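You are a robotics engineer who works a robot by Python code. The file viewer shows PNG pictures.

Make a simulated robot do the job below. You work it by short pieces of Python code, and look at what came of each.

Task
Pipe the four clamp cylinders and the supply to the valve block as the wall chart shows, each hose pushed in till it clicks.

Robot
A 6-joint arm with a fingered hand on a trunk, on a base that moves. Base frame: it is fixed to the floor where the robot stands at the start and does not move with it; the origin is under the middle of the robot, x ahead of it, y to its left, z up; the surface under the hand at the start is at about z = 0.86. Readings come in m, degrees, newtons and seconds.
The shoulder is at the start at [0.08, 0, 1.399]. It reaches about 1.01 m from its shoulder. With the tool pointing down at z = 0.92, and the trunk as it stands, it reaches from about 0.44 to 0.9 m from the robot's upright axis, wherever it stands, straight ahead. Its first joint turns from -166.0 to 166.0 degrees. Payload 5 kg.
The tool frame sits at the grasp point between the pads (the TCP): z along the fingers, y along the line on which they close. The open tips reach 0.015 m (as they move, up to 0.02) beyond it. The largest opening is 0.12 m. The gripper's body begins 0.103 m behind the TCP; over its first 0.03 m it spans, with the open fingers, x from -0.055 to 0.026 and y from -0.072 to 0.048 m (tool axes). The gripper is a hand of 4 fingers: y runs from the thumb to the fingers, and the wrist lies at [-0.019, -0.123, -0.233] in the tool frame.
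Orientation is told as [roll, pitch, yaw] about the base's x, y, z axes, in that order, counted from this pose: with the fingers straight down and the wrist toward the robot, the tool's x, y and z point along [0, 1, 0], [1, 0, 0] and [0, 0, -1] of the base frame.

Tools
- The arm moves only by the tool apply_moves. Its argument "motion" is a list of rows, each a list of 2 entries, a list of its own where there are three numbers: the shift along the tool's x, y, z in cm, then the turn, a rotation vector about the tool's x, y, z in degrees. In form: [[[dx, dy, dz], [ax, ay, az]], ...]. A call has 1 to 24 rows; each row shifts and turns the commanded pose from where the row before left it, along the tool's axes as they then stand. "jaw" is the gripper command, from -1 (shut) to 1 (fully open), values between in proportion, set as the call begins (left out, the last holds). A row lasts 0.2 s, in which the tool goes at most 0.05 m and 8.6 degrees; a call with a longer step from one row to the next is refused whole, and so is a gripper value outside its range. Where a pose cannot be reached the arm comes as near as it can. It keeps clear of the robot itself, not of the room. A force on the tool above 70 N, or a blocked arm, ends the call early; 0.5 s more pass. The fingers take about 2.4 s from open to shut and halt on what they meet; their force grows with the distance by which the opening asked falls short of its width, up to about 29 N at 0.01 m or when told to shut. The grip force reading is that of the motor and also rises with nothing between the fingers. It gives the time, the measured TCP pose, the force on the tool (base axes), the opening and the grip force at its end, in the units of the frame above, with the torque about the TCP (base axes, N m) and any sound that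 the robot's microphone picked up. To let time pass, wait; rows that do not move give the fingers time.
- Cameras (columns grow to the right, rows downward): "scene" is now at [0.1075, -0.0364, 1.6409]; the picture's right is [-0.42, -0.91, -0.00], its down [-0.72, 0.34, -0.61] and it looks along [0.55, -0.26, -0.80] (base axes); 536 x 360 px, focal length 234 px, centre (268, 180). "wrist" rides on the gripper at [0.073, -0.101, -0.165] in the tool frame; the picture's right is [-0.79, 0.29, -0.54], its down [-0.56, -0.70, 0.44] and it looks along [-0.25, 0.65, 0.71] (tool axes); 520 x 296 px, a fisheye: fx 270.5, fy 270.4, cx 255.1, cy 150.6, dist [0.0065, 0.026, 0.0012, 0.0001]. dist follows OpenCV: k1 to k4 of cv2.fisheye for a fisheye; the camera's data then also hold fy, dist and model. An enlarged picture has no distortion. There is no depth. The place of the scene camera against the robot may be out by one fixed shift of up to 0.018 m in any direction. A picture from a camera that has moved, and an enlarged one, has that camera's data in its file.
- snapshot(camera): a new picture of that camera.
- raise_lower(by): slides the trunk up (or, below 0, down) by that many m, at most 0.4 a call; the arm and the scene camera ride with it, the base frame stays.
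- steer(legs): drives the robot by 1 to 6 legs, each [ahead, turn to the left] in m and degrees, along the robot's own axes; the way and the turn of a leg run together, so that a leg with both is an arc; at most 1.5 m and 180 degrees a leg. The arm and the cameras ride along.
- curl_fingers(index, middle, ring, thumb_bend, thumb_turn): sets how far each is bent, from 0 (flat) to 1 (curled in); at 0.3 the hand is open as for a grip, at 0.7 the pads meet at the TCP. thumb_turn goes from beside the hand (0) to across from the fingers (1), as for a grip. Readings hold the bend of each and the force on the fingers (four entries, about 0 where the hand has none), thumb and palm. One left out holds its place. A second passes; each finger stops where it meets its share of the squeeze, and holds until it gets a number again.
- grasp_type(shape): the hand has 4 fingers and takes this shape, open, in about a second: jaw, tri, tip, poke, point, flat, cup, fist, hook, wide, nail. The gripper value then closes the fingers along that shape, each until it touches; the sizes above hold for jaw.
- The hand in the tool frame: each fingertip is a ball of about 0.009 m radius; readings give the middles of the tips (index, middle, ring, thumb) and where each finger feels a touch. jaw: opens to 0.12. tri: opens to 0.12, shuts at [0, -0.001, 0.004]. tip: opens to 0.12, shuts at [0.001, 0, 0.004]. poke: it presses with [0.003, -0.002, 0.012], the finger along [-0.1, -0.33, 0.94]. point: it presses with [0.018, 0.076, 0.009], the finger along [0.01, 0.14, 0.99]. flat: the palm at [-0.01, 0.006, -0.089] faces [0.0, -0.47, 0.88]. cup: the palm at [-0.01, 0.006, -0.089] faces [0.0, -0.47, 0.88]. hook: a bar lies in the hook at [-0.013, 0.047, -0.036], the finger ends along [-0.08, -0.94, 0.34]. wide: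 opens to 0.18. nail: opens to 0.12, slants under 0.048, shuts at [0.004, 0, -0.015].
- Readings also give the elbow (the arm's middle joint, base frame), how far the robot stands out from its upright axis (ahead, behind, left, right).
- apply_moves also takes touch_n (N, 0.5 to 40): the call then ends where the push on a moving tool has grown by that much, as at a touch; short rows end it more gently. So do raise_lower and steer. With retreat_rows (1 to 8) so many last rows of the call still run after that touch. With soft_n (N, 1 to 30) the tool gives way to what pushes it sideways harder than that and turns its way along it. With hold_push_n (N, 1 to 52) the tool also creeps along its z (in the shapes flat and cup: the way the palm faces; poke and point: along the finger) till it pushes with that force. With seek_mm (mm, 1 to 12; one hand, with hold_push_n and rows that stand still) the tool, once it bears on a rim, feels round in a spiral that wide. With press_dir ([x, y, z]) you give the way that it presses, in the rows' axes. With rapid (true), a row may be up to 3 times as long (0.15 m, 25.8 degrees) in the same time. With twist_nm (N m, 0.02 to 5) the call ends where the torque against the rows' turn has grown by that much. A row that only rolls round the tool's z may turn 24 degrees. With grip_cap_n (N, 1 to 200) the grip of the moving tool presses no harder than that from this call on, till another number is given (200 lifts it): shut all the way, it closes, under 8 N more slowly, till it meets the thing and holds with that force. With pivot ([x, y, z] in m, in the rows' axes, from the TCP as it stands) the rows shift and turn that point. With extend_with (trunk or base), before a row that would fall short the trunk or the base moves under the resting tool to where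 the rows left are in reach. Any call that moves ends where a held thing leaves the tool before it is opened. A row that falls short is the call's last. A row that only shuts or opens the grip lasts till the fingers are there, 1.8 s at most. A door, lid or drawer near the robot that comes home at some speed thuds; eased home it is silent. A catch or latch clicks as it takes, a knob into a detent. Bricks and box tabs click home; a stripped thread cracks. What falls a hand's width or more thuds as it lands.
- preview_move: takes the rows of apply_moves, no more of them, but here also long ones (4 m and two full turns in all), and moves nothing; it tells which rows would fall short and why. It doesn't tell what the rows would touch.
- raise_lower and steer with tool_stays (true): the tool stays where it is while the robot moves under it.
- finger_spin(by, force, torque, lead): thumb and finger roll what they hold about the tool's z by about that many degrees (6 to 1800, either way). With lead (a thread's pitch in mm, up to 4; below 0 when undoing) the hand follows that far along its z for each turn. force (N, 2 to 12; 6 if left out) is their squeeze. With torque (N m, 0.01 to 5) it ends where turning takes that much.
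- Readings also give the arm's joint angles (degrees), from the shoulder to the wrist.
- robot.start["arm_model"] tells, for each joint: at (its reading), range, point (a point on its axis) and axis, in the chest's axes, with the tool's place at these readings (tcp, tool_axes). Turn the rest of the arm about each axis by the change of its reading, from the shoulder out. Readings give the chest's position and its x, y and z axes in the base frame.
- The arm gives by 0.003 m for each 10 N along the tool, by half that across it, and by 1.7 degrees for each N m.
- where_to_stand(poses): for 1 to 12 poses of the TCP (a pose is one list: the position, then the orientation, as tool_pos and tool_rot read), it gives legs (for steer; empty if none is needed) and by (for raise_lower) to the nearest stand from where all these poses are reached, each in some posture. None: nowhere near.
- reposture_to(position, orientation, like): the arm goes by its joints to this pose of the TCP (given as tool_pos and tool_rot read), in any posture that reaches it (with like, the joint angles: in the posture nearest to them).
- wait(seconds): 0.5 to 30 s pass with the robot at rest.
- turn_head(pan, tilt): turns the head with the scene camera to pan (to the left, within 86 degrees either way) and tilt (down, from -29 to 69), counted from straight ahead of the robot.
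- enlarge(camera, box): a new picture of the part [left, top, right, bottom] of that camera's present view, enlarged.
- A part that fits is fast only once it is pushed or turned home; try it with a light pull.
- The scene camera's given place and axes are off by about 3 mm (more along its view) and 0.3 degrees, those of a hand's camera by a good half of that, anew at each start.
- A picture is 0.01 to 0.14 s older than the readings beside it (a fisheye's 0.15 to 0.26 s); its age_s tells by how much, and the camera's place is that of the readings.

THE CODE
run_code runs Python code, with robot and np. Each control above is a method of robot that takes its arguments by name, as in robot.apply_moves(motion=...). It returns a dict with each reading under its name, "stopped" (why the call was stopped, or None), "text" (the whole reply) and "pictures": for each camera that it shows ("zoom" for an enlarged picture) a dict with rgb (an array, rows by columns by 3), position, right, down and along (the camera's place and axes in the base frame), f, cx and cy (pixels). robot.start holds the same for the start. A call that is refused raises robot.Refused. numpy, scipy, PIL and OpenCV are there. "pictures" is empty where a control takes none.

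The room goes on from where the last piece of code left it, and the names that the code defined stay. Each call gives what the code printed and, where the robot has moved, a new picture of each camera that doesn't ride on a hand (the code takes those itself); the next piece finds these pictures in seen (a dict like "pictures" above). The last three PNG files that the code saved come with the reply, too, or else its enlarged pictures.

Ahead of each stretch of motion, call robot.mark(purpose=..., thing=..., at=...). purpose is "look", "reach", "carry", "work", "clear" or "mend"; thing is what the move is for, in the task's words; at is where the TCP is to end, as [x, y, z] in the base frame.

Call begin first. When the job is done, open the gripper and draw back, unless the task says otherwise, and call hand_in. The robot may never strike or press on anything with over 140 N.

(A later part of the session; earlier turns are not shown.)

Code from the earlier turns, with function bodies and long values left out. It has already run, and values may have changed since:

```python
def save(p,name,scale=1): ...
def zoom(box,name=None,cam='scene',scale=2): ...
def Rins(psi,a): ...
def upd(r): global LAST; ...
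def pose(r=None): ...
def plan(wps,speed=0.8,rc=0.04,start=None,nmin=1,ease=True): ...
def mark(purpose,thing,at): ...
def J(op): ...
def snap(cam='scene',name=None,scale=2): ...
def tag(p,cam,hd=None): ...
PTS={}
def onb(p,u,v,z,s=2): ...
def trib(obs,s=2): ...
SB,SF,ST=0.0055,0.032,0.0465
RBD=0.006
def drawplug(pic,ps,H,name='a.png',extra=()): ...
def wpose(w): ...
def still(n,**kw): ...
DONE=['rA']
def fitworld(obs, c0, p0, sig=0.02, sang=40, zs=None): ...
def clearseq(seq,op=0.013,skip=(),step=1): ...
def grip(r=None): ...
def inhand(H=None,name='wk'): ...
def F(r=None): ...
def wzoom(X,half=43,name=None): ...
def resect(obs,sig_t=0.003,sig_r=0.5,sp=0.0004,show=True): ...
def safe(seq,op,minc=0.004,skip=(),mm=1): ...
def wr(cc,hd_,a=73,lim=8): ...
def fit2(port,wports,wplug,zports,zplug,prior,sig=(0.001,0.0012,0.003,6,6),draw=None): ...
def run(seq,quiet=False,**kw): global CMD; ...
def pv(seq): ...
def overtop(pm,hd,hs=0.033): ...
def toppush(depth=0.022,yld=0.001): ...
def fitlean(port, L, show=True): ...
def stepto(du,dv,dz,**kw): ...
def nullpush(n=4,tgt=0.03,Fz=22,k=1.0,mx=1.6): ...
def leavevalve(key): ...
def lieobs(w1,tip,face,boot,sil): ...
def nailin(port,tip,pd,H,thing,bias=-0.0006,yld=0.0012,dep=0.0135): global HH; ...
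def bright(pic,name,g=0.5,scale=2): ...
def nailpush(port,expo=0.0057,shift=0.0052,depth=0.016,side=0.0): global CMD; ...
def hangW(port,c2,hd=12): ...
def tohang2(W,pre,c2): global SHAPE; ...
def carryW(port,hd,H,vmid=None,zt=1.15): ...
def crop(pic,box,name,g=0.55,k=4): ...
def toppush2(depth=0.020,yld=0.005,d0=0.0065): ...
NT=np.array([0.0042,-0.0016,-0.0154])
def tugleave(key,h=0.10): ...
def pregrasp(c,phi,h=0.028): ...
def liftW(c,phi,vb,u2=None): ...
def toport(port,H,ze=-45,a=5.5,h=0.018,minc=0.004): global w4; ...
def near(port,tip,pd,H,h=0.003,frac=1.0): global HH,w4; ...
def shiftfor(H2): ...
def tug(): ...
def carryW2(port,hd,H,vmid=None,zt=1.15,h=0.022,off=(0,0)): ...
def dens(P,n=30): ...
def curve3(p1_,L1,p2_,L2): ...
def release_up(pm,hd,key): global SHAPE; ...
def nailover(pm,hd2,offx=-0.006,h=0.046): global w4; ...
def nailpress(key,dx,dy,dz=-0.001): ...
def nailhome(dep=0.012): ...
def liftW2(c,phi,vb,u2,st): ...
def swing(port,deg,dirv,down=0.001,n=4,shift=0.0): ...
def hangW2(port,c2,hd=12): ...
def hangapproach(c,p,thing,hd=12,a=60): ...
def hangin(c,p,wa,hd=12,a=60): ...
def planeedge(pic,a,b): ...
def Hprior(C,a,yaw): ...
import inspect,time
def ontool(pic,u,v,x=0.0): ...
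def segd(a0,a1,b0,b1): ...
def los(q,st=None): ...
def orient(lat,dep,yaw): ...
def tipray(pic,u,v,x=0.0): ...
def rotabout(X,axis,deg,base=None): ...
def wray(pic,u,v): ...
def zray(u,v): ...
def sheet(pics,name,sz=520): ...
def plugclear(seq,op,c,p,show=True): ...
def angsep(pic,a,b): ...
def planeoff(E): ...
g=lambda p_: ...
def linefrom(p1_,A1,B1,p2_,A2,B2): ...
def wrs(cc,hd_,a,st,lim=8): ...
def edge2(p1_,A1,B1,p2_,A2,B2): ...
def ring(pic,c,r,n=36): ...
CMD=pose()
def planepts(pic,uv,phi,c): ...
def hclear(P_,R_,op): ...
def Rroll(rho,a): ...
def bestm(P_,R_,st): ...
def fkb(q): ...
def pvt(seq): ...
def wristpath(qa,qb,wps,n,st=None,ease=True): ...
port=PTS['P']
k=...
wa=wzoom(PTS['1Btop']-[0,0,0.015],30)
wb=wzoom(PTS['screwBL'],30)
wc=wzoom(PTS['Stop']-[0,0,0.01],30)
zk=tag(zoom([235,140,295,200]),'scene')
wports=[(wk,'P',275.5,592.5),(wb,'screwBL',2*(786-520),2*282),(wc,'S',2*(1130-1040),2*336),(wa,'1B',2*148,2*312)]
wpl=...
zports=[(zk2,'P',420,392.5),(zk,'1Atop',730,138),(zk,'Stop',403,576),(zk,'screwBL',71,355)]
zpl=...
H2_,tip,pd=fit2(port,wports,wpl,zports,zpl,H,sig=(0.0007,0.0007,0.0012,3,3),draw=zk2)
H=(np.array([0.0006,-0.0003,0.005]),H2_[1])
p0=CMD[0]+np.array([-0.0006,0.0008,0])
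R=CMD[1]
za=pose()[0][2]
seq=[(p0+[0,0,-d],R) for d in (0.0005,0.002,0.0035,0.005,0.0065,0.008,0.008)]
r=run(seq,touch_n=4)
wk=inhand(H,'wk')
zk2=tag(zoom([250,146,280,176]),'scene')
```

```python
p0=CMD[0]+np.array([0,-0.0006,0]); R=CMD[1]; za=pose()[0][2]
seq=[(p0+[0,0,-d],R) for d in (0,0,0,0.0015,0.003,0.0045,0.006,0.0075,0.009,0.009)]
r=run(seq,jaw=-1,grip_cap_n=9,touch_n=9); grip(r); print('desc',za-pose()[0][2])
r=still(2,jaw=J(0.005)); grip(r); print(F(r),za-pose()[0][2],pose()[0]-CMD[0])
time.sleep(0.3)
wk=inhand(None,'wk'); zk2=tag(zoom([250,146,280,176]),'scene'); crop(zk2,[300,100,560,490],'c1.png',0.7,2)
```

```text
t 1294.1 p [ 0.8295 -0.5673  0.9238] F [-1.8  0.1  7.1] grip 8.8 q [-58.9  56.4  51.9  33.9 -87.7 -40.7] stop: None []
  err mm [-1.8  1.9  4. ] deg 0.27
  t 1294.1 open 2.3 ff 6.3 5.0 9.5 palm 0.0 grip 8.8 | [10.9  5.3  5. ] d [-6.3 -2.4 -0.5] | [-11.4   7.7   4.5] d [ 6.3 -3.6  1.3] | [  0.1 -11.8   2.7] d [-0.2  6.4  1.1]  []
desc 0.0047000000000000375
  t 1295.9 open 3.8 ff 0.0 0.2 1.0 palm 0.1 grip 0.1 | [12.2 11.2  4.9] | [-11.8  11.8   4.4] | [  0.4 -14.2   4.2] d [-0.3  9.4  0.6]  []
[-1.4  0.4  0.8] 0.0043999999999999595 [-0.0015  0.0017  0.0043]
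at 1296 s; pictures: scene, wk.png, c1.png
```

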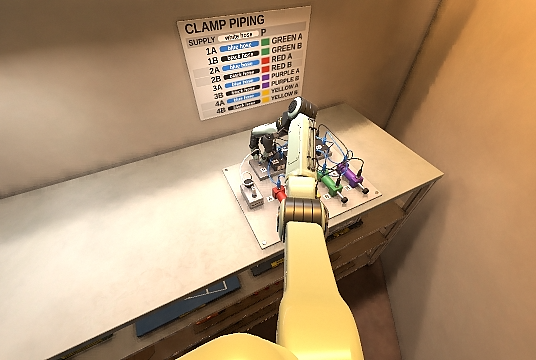

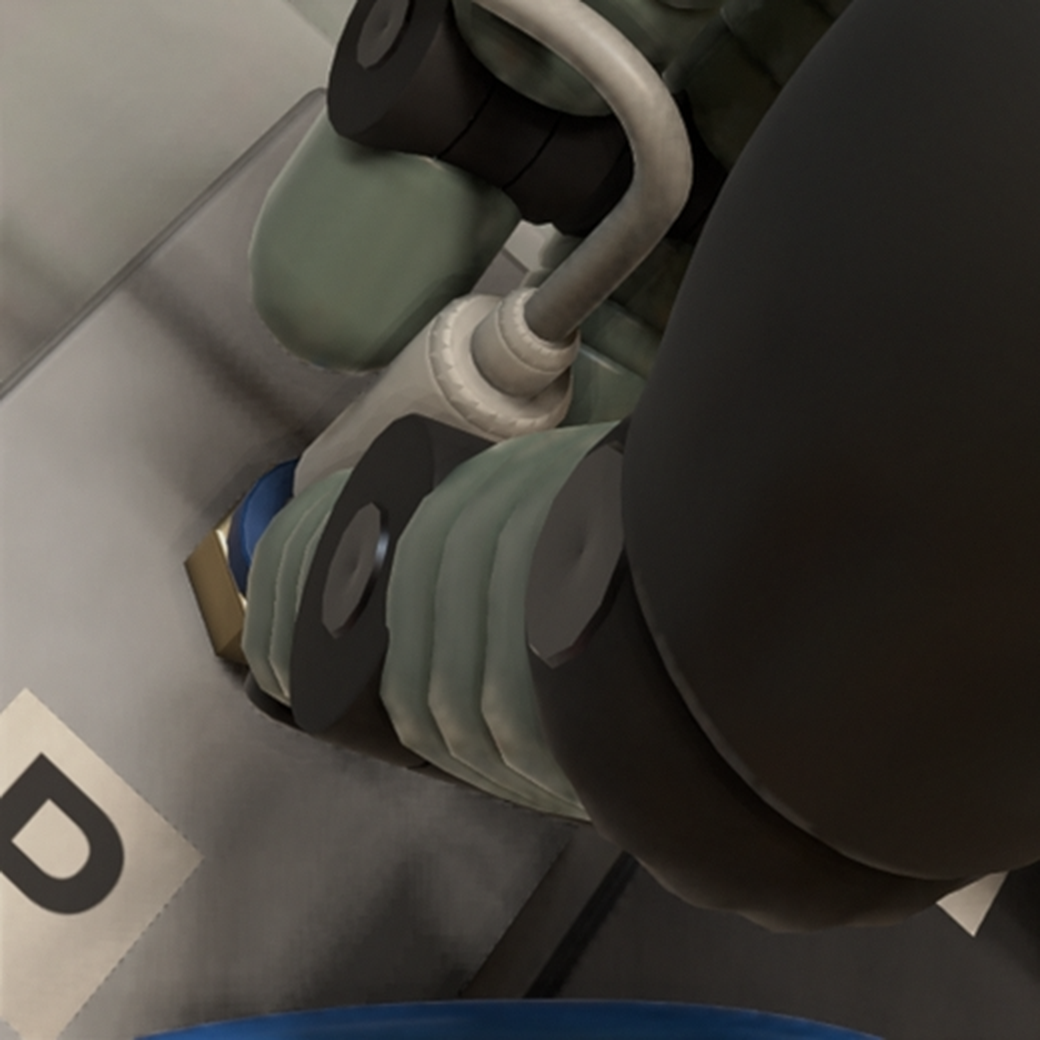

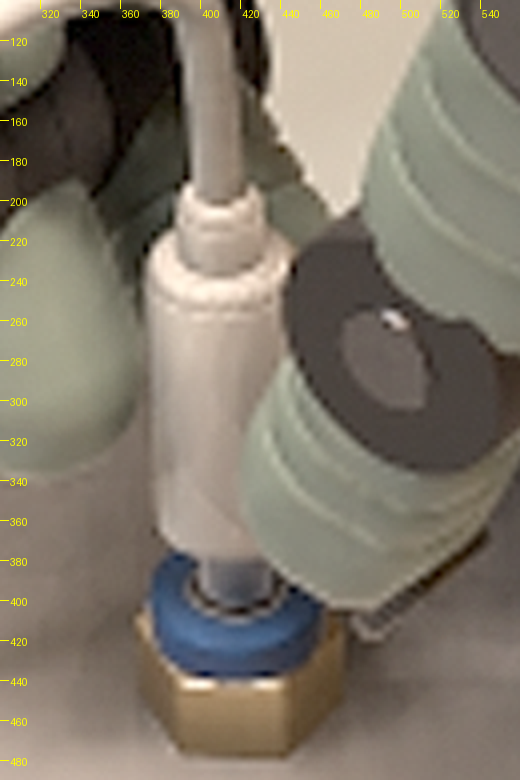

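```python
p0=CMD[0]+np.array([0.0005,-0.0013,0]); R=CMD[1]; za=pose()[0][2]
seq=[(p0+[0,0,-d],R) for d in (0,0,0,0.0015,0.003,0.0045,0.006,0.0075,0.0085,0.0085)]
print(clearseq([(pose()[0]+[0,0,-0.005],R)],0.008))
r=run(seq,jaw=-1,grip_cap_n=9,touch_n=10); grip(r); print('desc',za-pose()[0][2])
r=still(2,jaw=J(0.005)); grip(r); print(F(r),za-pose()[0][2],pose()[0]-CMD[0])
time.sleep(0.3)
wk=inhand(None,'wk'); zk2=tag(zoom([250,146,280,176]),'scene'); crop(zk2,[300,100,560,490],'c1.png',0.7,2); zk=tag(zoom([235,135,295,195],'zk.png'),'scene')
```

```text
min clearance 5 mm mtip-Pfit at row 0 of 1
0.004775364387867936
t 1298.2 p [ 0.8296 -0.5704  0.9187] F [-2.5  1.2  3.4] grip 8.2 q [-58.8  56.3  51.3  33.9 -87.3 -41.2] stop: stopped in row 9: the force on the tool changed by as much as was asked; the commanded pose now lies on the row's line, as far along as the tool got []
  err mm [-2.2  0.1  7.4] deg 0.35
  t 1298.2 open 0.1 ff 6.5 2.7 8.8 palm 0.0 grip 8.2 | [12.1  7.7  5.1] d [-6.3 -2.1 -1.6] | [-11.8   2.4   2.9] d [ 6.6 -1.8  0.6] | [  0.1 -10.7   3.3] d [0.1 6.8 0.5] stopped in row 9: the force on the tool changed by as much as was asked; the commanded pose now lies on the row's line, as far along as the tool got []
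desc 0.005400000000000071
  t 1300.0 open 6.6 ff 0.5 0.0 0.7 palm 0.0 grip 0.0 | [ 9.9 12.   4. ] d [-3.6 -6.8 -0.9] | [-11.4  11.7   5.3] | [  0.  -13.9   4.4] d [-0.2 10.1  0.2]  []
[-1.7  0.6  1.3] 0.006700000000000039 [ 0.0002  0.0002 -0.0013]
at 1300 s; pictures: scene, wk.png, c1.png, zk.png
```

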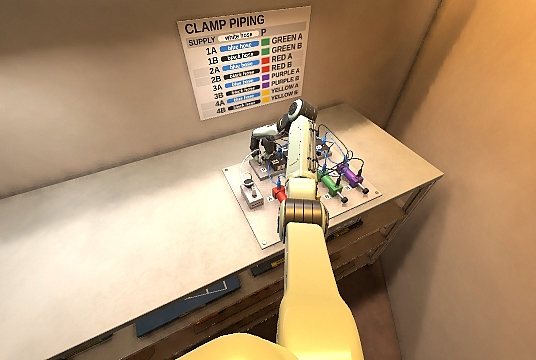

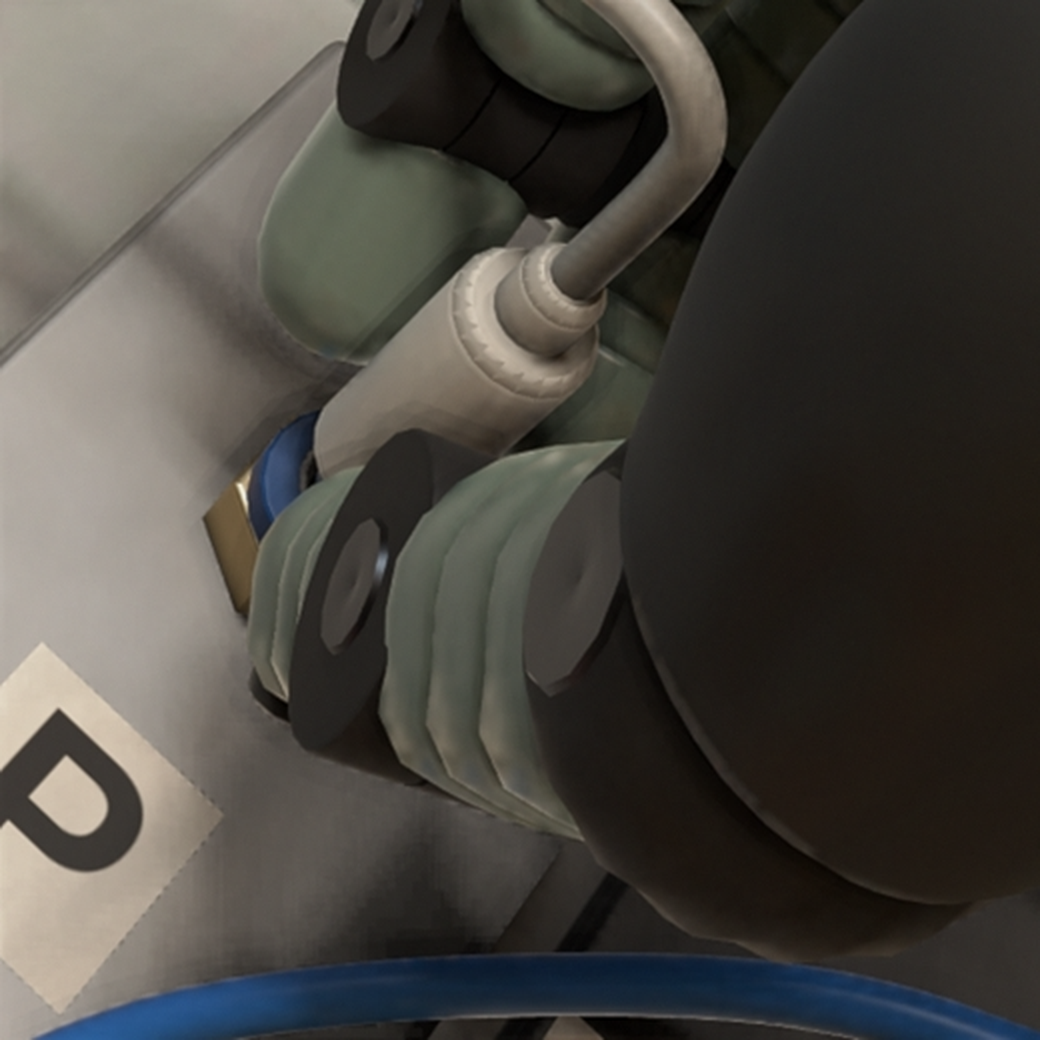

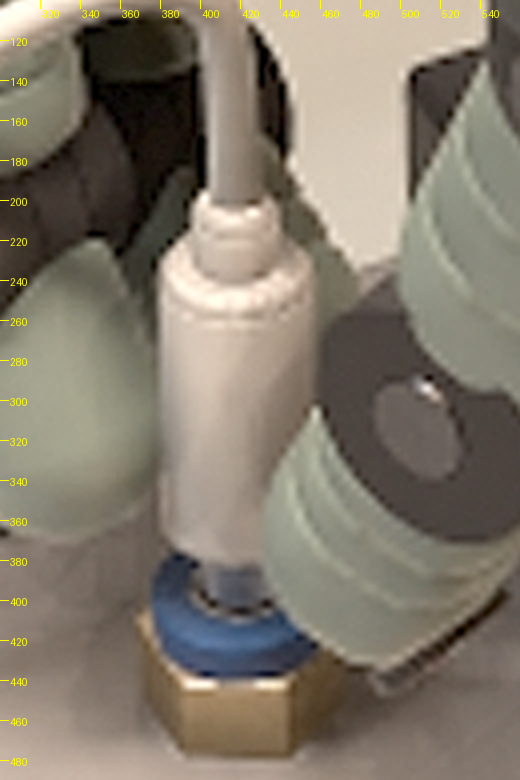

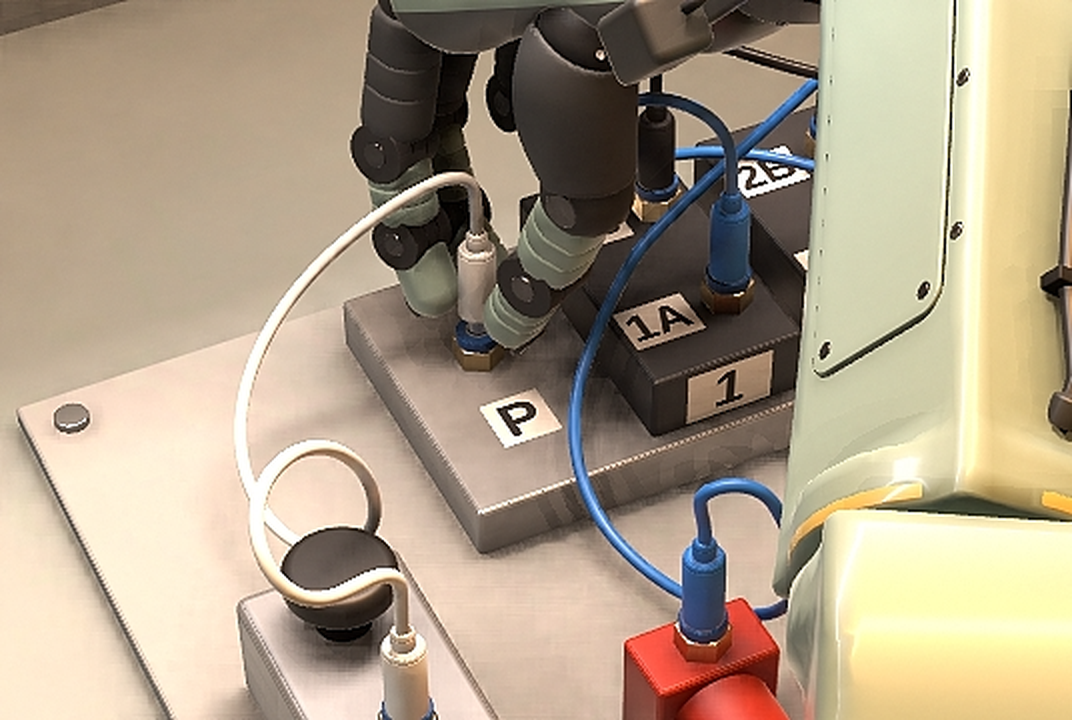

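```python
Tw,_=resect(wports); pm=port-(Tw(port)-port); print(pm-port)
P_,R_=pose(); print(P_,CMD[0])
mark('reach','top of the white hose end in P',pm+[0,0,0.032])
p1=np.array([CMD[0][0],CMD[0][1],P_[2]+0.002]); R0_=CMD[1]
r=run([(p1,R0_),(p1+[0,0,0.002],R0_),(p1+[0,0,0.005],R0_)],jaw=J(0.024)); grip(r)
xo=R0_[:,0]*[1,1,0]*-0.006
R=Rins(95,86); up=(pm+[0,0,0.11]-R@np.array([0.002,0,0]),R)
seq=plan([(p1+xo+[0,0,0.03],R0_),(p1+xo+[0,0,0.07],R0_),up],speed=0.45,rc=0.012); safe(seq,0.024,minc=0.004); pv(seq); r=run(seq); grip(r)
time.sleep(0.3); w4=tag(snap('wrist'),'wrist'); wk=wzoom(pm+[0,0,0.03],55,'wk.png'); zk=tag(zoom([235,135,295,195],'zk.png'),'scene')
```

```text
cam shift mm [2.9 0.7 1. ] sd [1.3 1.2 0.6] rot deg [0.02 0.03 0.05] res [0.5 0.2 0.1 0.2]
[-0.0028 -0.0009 -0.0009]
[ 0.8298 -0.5702  0.9174] [ 0.8296 -0.5704  0.9187]
t 1301.4 p [ 0.8304 -0.5705  0.9218] F [0.1 0.6 0.4] grip 0.1 q [-58.8  56.5  51.6  33.9 -87.6 -40.9] stop: None []
  err mm [ 0.8 -0.1 -2.6] deg 0.10
  t 1301.4 open 23.9 ff 0.1 0.0 0.0 palm 0.1 grip 0.1 | [11.3 21.1  5.3] | [-11.4  20.9   5. ] | [  0.1 -23.4   3.7]  []
{'n': 9, 'margin': 19.9, 'err': 0.0, 'step': 5.1, 'elbowz': 1.072, 'wristz': 1.241, 'wall': 0.38, 'q': array([-61.5,  55.5,  70.6,  22.4, -95.1, -23.9])}
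  min clearance 9 mm curled-1Bplug at row 0 of 9
every row is in reach
t 1303.5 p [ 0.8301 -0.5698  1.008 ] F [-0.2 -0.6  0.1] grip 0.1 q [-61.7  55.3  70.7  22.5 -94.8 -24.2] stop: None []
  err mm [ 1.8  1.2 -1.8] deg 0.52
  t 1303.5 open 23.9 ff 0.0 0.0 0.1 palm 0.0 grip 0.1 | [11.3 21.1  5.3] | [-11.4  20.9   5. ] | [  0.1 -23.4   3.7]  []
at 1303 s; pictures: scene, wk.png, zk.png
```

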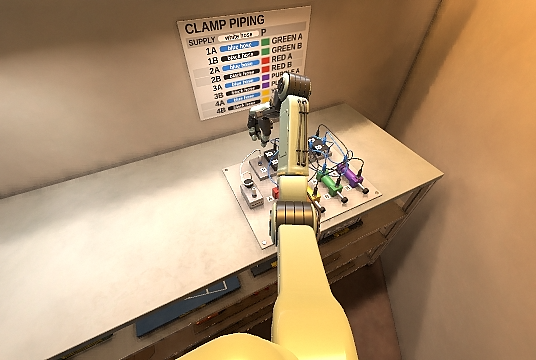

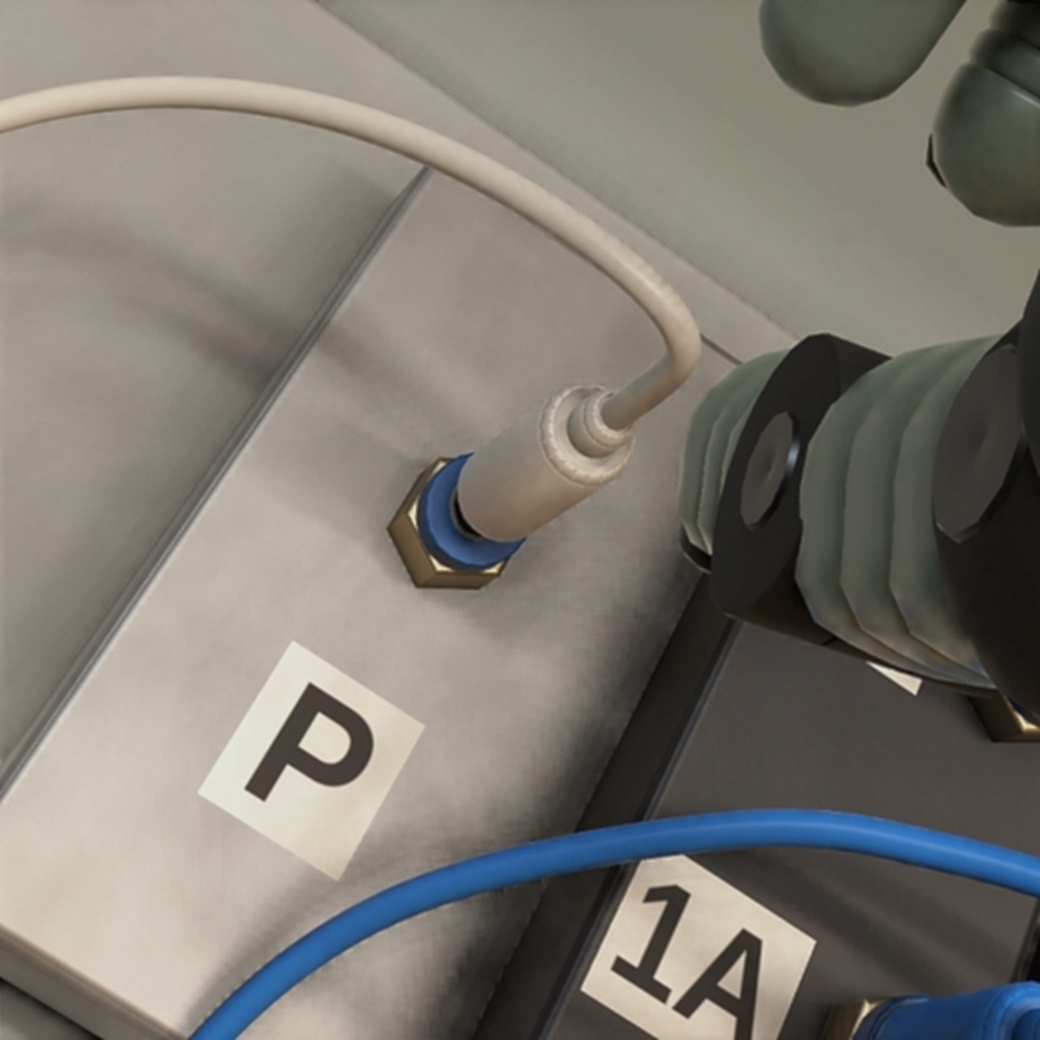

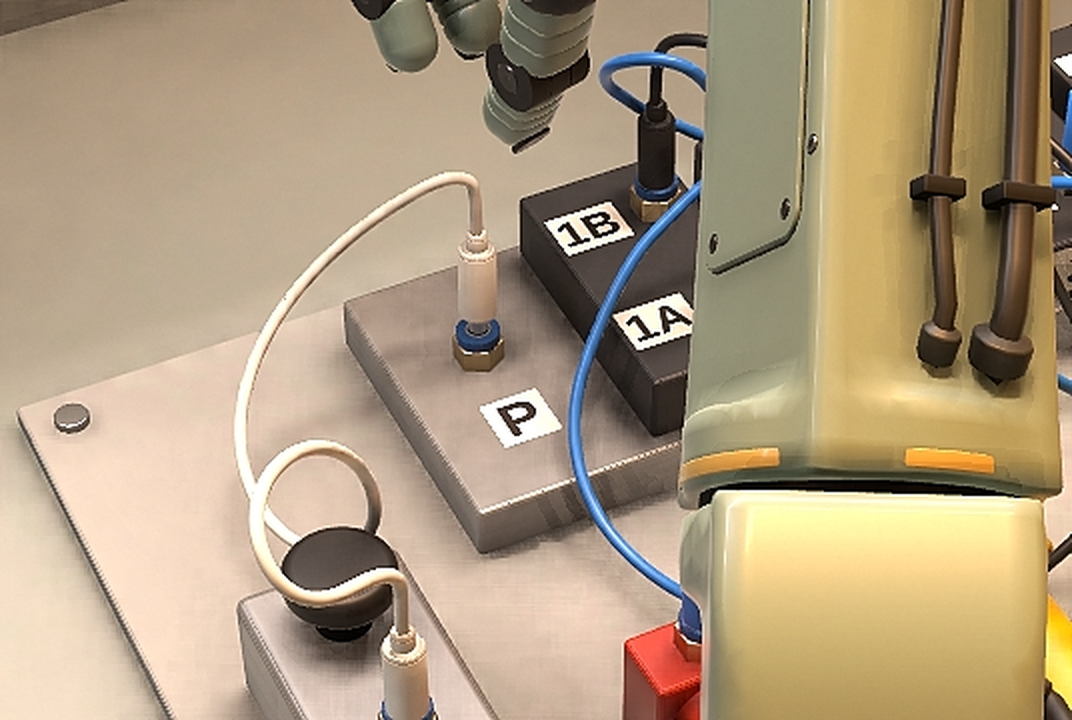

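```python
pz=port[2]-0.0025
a_=onb(wk,474,509,pz); b_=onb(wk,612,413,pz+0.0395); print(a_-port,b_-port)
pm=np.array([*(a_[:2]+b_[:2])/2,pz])
upd(robot.grasp_type(shape='nail')); SHAPE='nail'
R=Rins(86,88); print(clearseq([(pm+[0,0,0.034]-R@NT,R)],0.004,(('*','Pfit'),)))
R=nailover(pm,86,-0.002)
wk=tag(zoom([215,150,305,240],'wk.png',cam='wrist'),'wrist'); zk2=tag(zoom([250,143,280,173],'zk2.png'),'scene')
```

```text
[-0.0005 -0.0001 -0.0025] [ 0.0024 -0.002   0.037 ]
  min clearance 10 mm curled-1Bplug at row 0 of 1
0.010062354952773333
{'n': 12, 'margin': 20.0, 'err': 0.0, 'step': 1.8, 'elbowz': 1.027, 'wristz': 1.241, 'wall': 0.401, 'q': array([-63.5,  48. ,  71.7,  14.9, -85.5, -18.5])}
  min clearance 14 mm curled-1Bplug at row 10 of 12
every row is in reach
t 1307.2 p [ 0.8349 -0.5724  0.9272] F [-0.1 -0.2 -1.1] grip 0.2 q [-63.5  47.9  71.6  15.1 -85.1 -18.7] stop: None []
  err mm [ 1.7  0.5 -1.7] deg 0.42
  t 1307.2 open 24.3 ff 0.0 0.0 0.1 palm 0.0 grip 0.2 | [  4.4  20.6 -15.1] | [  3.4 -21.5 -17.3]  []
at 1307 s; pictures: scene, wk.png, zk2.png
```

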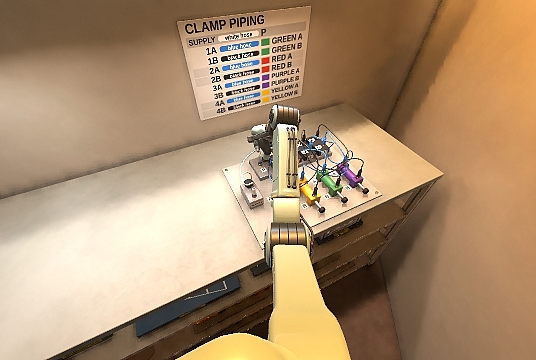

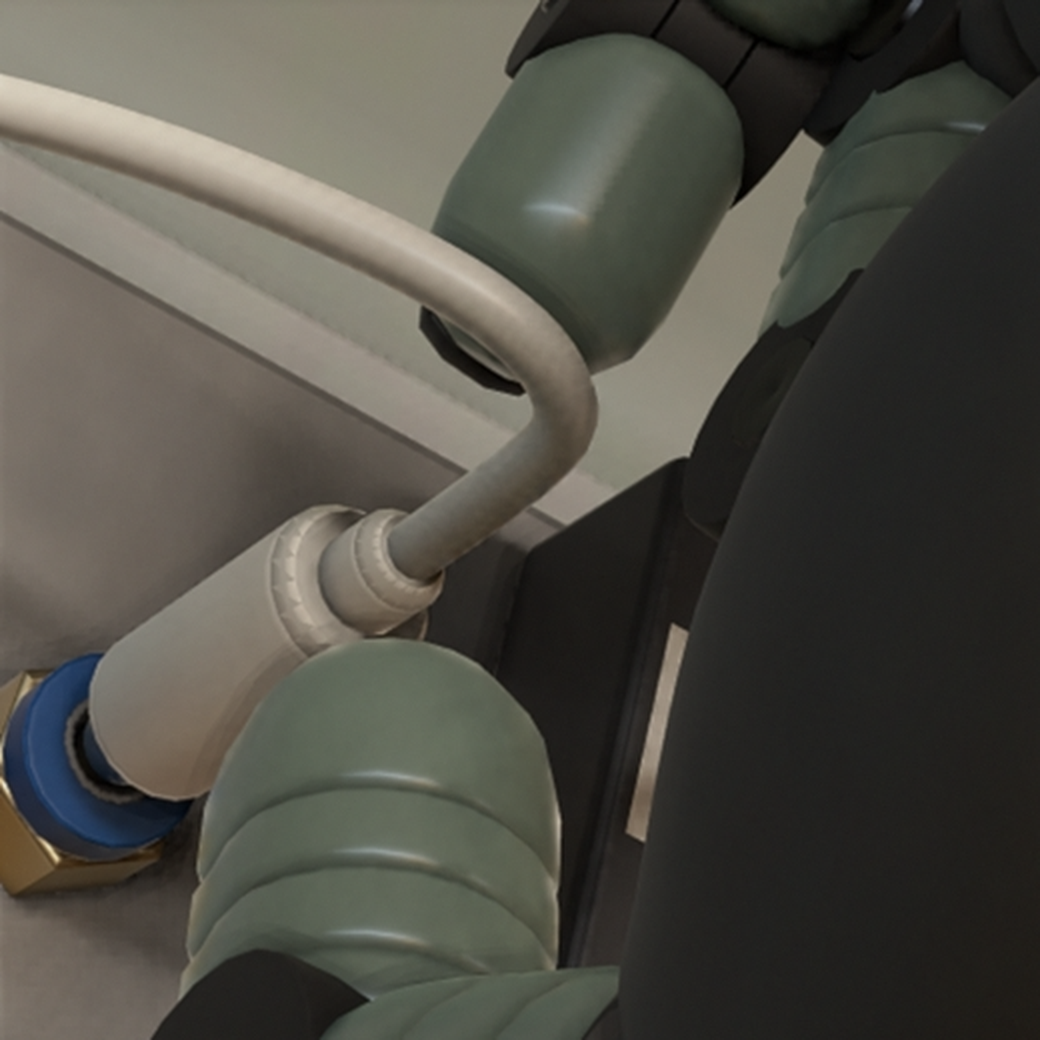

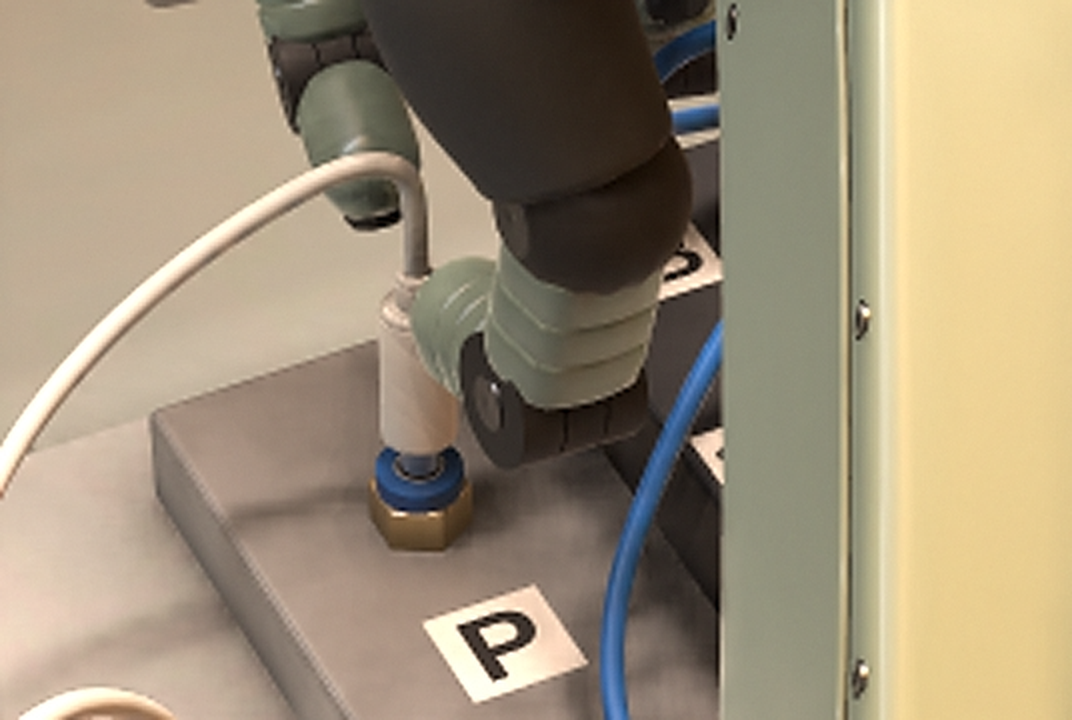

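```python
P_,R_=wpose(wk)
for zt in (0.037,0.0395,0.042):
    print(zt,np.round(R_.T@(onb(wk,409,552,pm[2]+zt)-P_)*1000,1))
X,e=trib([(wk,409,552),(zk2,417,272)]); print(X,e,np.round(R_.T@(X-P_)*1000,1))
X2,e=trib([(wk,114,745),(zk2,420,464)]); print('port',X2-port,e)
# from the plug's own size and the port
cw,pw_=fitworld([(wk,'pt',409,552,0.0),(wk,'sil',130,633,RBD),(wk,'sil',265,541,RBD),(wk,'sil',205,792,RBD),(wk,'pt',114,745,0.0392),(wk,'pt',161,716,0.032),(wk,'pt',352,583,0.0068)],pm+[0,0,0.0215],[0,0,-1],sig=0.003,sang=2)
print(np.round(R_.T@(cw-pw_*0.018-P_)*1000,1))
```

```text
0.037 [ 3.9 -0.9 -8.7]
0.0395 [  4.9  -2.5 -11.2]
0.042 [  6.   -4.1 -13.7]
[ 0.829  -0.5675  0.9441] [0.0012 0.0012] [  6.3  -6.2 -17.3]
port [-0.0038  0.0022  0.0046] [0.0012 0.0012]
C [ 0.8307 -0.5674  0.9217] p [-0.0577  0.0394 -0.9976] az 145.7 el -86.0 sd mm [1.3 1.1 2. ] deg [0.4 0.6] maxres 1.7
[  5.6  -3.5 -12.9]
at 1307 s; pictures: none, as the robot has not moved
```

```python
r=nailpress('P',0.0052-0.0045,-0.003+0.0018,0.0015)
time.sleep(0.3)
wk=tag(zoom([215,150,305,240],'wk.png',cam='wrist'),'wrist'); zk2=tag(zoom([250,143,280,173],'zk2.png'),'scene')
```

```text
t 1308.5 open 0.1 ff 0.1 0.0 0.0 palm 0.0 grip 0.0 | [  5.8   6.8 -14.4] | [  3.  -12.6 -15.2]  []
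[ 0.2 -0.1  0.3]
  t 1310.0 open 0.1 ff 2.5 0.1 0.3 palm 0.0 grip 9.9 | [  5.4   6.3 -14.8] d [ 4.1 -7.8  8.9] | [  2.9 -12.7 -17.5] d [-2.7  8.7 10. ]  []
[ 0.9 -0.1  9. ] descended 0.0043999999999999595
at 1310 s; pictures: scene, wk.png, zk2.png
```

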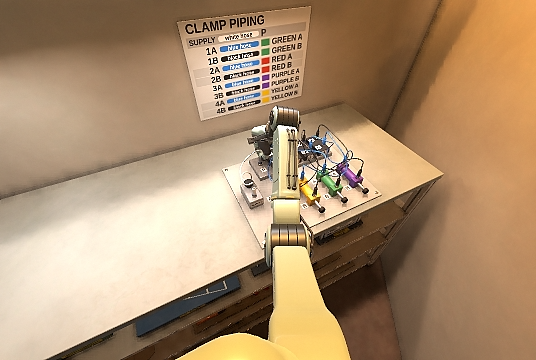

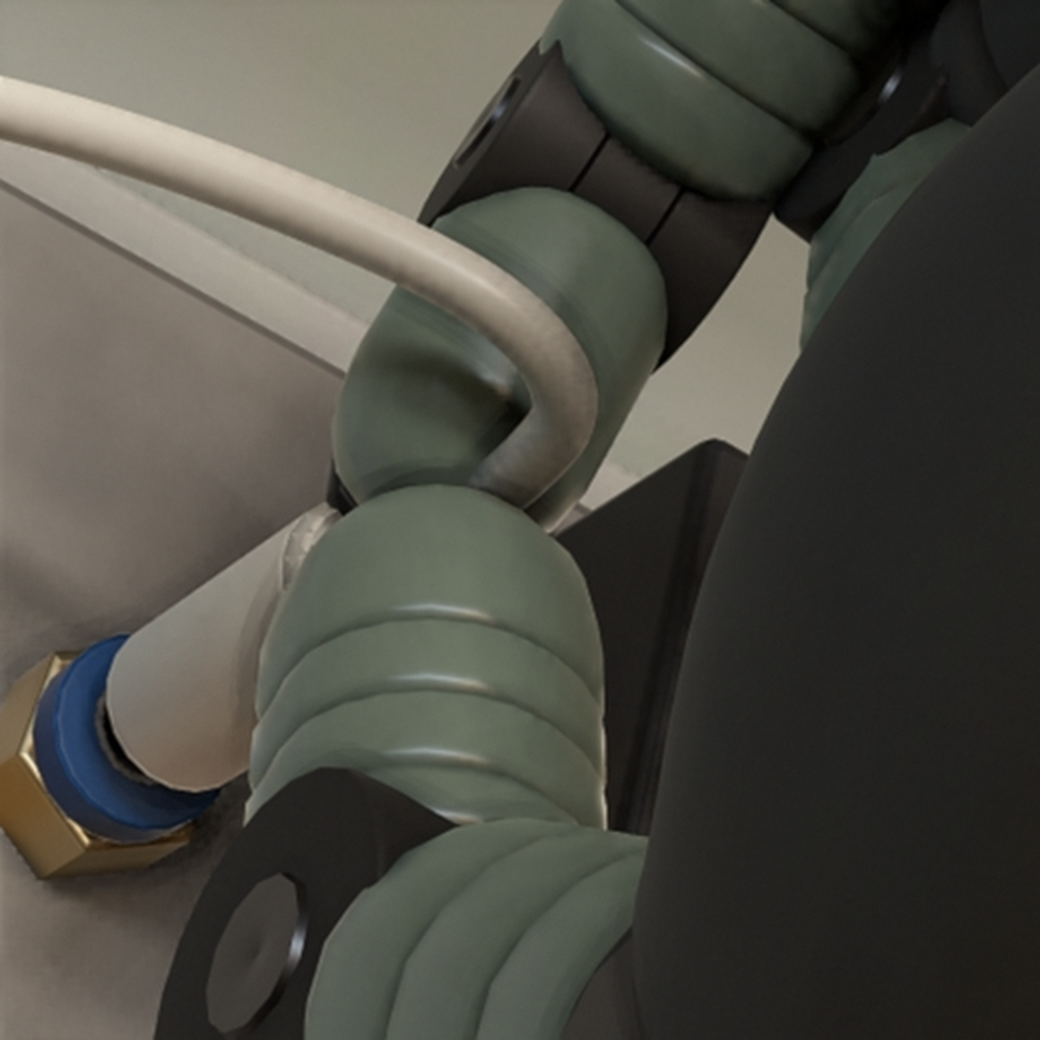

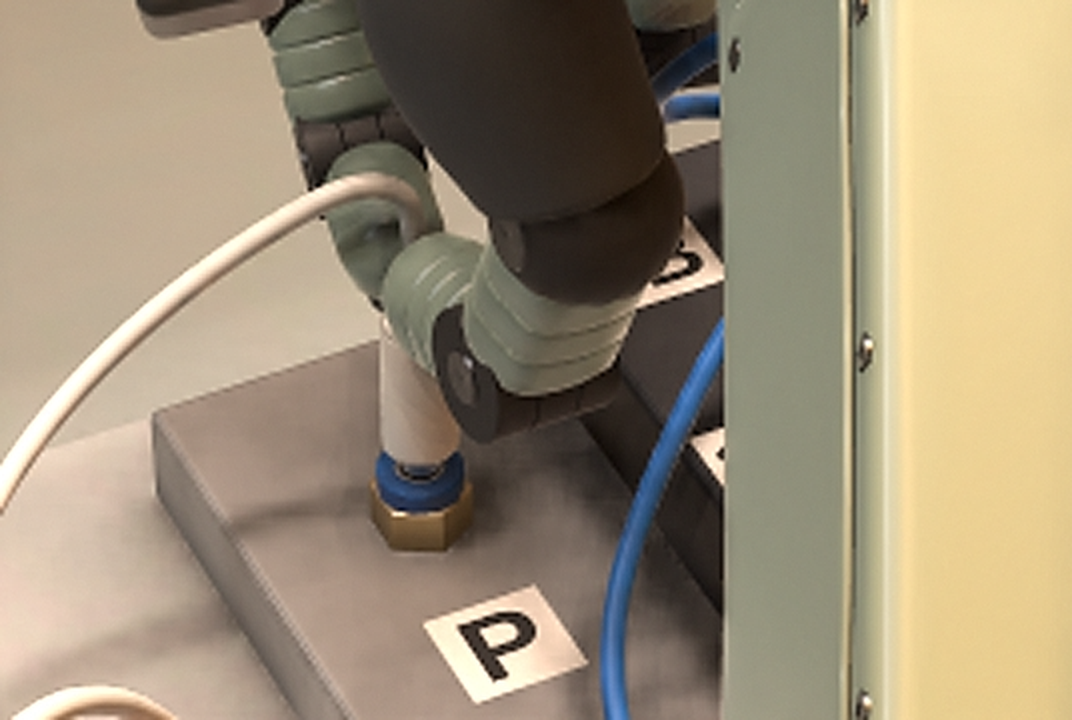

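```python
r=nailhome()
time.sleep(0.3)
wk=tag(zoom([215,150,305,240],'wk.png',cam='wrist'),'wrist'); zk2=tag(zoom([250,143,280,173],'zk2.png'),'scene')
```

```text
t 1311.5 open 0.5 ff 5.7 0.0 5.9 palm 0.0 grip 10.4 | [  5.3   5.3 -15.8] d [ 3.6 -6.3  6.9] | [  3.5 -10.3 -18.6] d [-2.4  2.8 10.2]  [('heard', 'snap')]
[-1.1  0.3 17.2] descended 0.006800000000000028
at 1312 s; pictures: scene, wk.png, zk2.png
```

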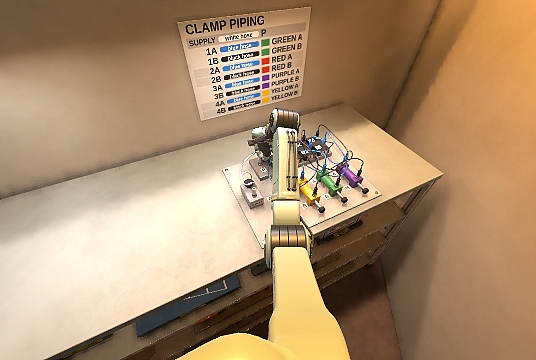

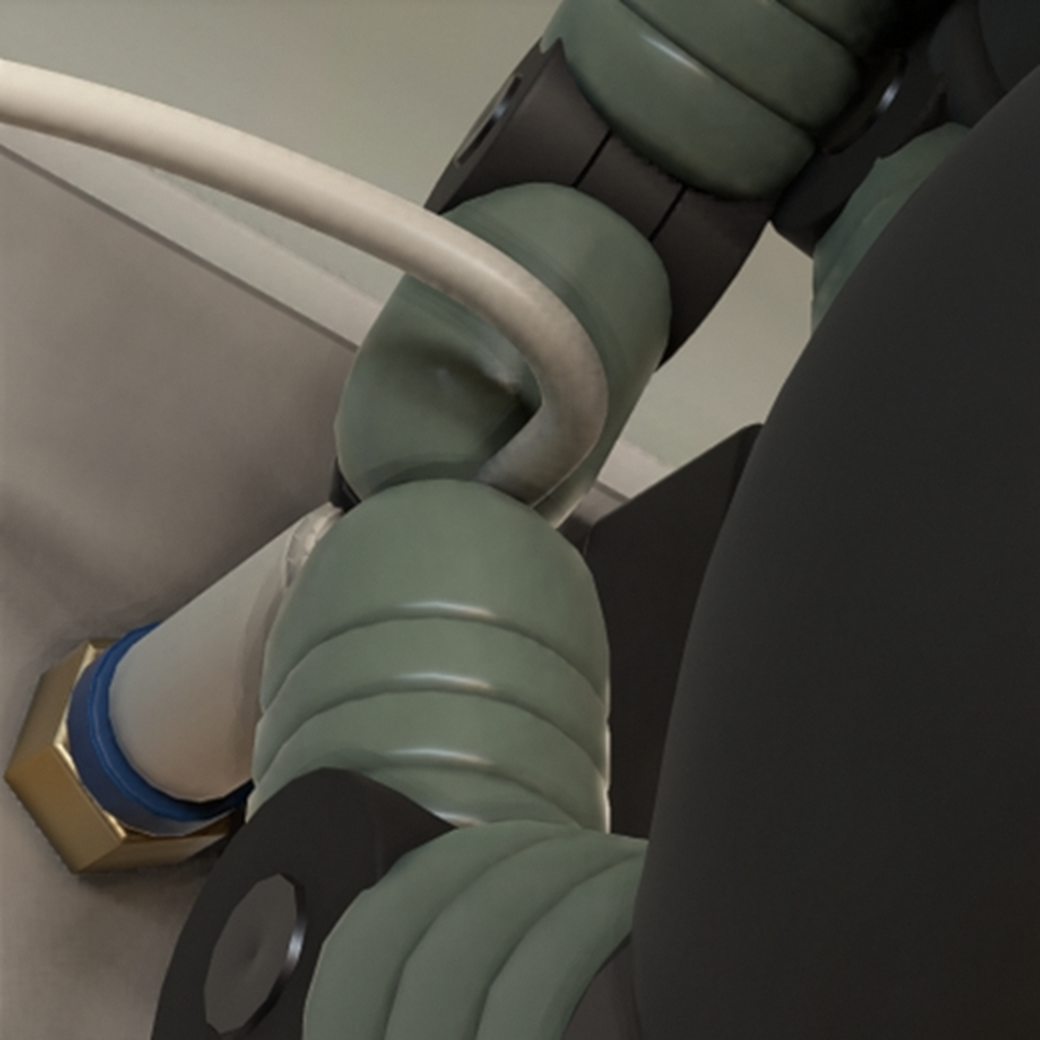

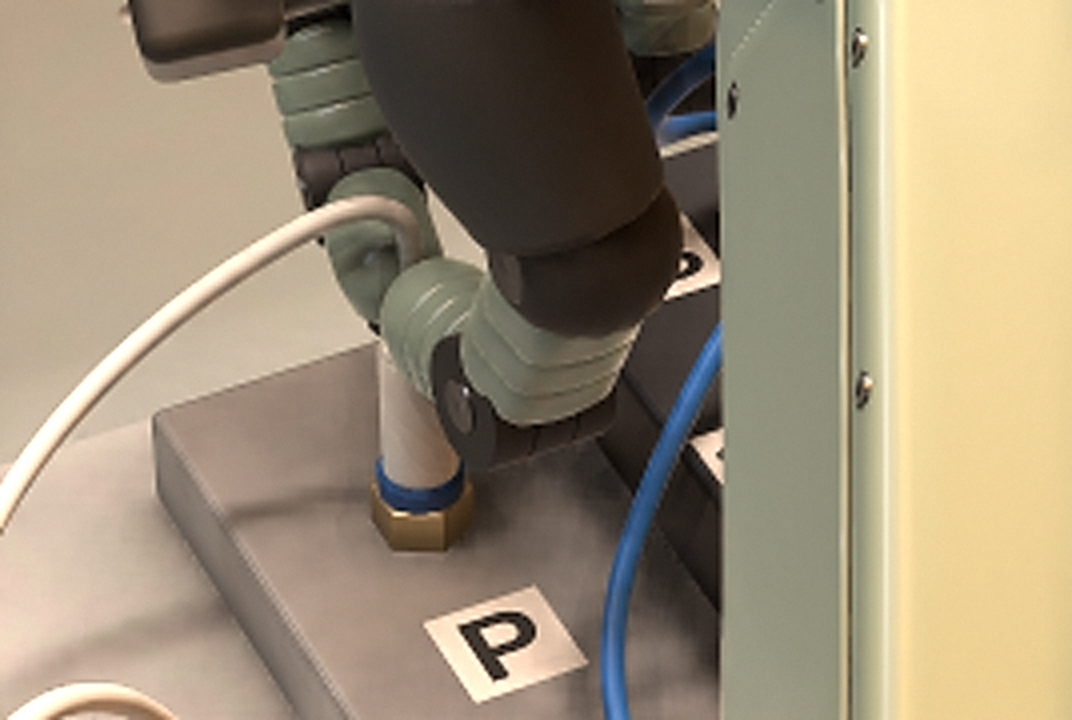

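```python
DONE.append('P')
p1,Rq=tugleave('P')
fin_=wr([0.60,-0.33,1.14],55,66)
mark('clear','white hose end in port P',fin_[0])
seq1=plan([(p1+Rq[:,0]*-0.003+[0,0,0.03],Rq),(p1+Rq[:,0]*-0.003+[0,0,0.09],Rq),wr([0.80,-0.54,1.10],80,78),wr([0.70,-0.43,1.14],68,70),fin_],speed=0.6,rc=0.03)
print(len(seq1)); safe(seq1,0.024,minc=0.004); pv(seq1)
k=next(i for i,s_ in enumerate(seq1) if s_[0][2]>1.04)+1
r=run(seq1[:k],quiet=True); r=run(seq1[k:],jaw=1); grip(r)
time.sleep(0.4); w4=tag(snap('wrist'),'wrist'); save(w4,'w.png',2); z=tag(zoom([215,105,385,235],'z.png'),'scene')
```

```text
pull [-0.5  1.9  0.4]
  t 1313.7 open 23.8 ff 0.0 0.0 0.0 palm 0.0 grip 0.0 | [  4.   22.3 -14.2] | [  3.  -21.4 -15.6]  []
18
{'n': 18, 'margin': -11.6, 'err': 0.0, 'step': 9.5, 'elbowz': 1.027, 'wristz': 1.324, 'wall': 0.402, 'q': array([ -79.5,   19.9,  158.6,    4.2, -105. ,   36.5])}
  min clearance 9 mm ttip-Pplug at row 0 of 18
Traceback (most recent call last):
  File "code632", line 6, in <module>
    print(len(seq1)); safe(seq1,0.024,minc=0.004); pv(seq1)
                      ~~~~^^^^^^^^^^^^^^^^^^^^^^^
  File "code211", line 4, in safe
    assert s_['margin']>=mm and s_['err']<0.002 and d>=minc and s_['elbowz']>0.95, 'unsafe path'
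           ^^^^^^^^^^^^^^^^^^^^^^^^^^^^^^^^^^^^^^^^^^^^^^^^^^^^^^^^^^^^^^^^^^^^^^
AssertionError: unsafe path
at 1314 s; pictures: scene
```

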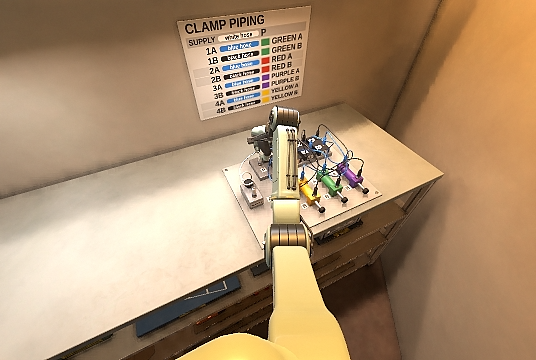

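```python
fin_=wr([0.76,-0.29,1.12],55,66)
mark('clear','white hose end in port P',fin_[0])
seq1=plan([(p1+Rq[:,0]*-0.003+[0,0,0.03],Rq),(p1+Rq[:,0]*-0.003+[0,0,0.09],Rq),wr([0.815,-0.54,1.09],80,78),wr([0.785,-0.42,1.12],68,70),fin_],speed=0.6,rc=0.03)
print(len(seq1)); safe(seq1,0.024,minc=0.004); pv(seq1)
k=next(i for i,s_ in enumerate(seq1) if s_[0][2]>1.04)+1
r=run(seq1[:k],quiet=True); r=run(seq1[k:],jaw=1); grip(r)
time.sleep(0.4); w4=tag(snap('wrist'),'wrist'); save(w4,'w.png',2); z=tag(zoom([225,110,385,230],'z.png'),'scene')
```

```text
17
{'n': 17, 'margin': 7.4, 'err': 0.0, 'step': 6.7, 'elbowz': 0.981, 'wristz': 1.317, 'wall': 0.402, 'q': array([ -89.3,   38.4,  124.6,   -4.6, -107.1,   38.4])}
  min clearance 8 mm ttip-Pplug at row 0 of 17
every row is in reach
t 1318.0 p [ 0.7578 -0.2922  1.1209] F [-0.7 -0.4  0.2] grip 0.2 q [ -89.3   37.7  125.1   -4.8 -106.7   38.3] stop: None []
  err mm [-1.5 -0.4 -2.8] deg 0.39
  t 1318.0 open 113.7 ff 0.0 0.0 0.0 palm 0.1 grip 0.2 | [ 0.7 66.9  3.6] | [ -0.3 -70.    2.5]  []
at 1319 s; pictures: scene, w.png, z.png
```

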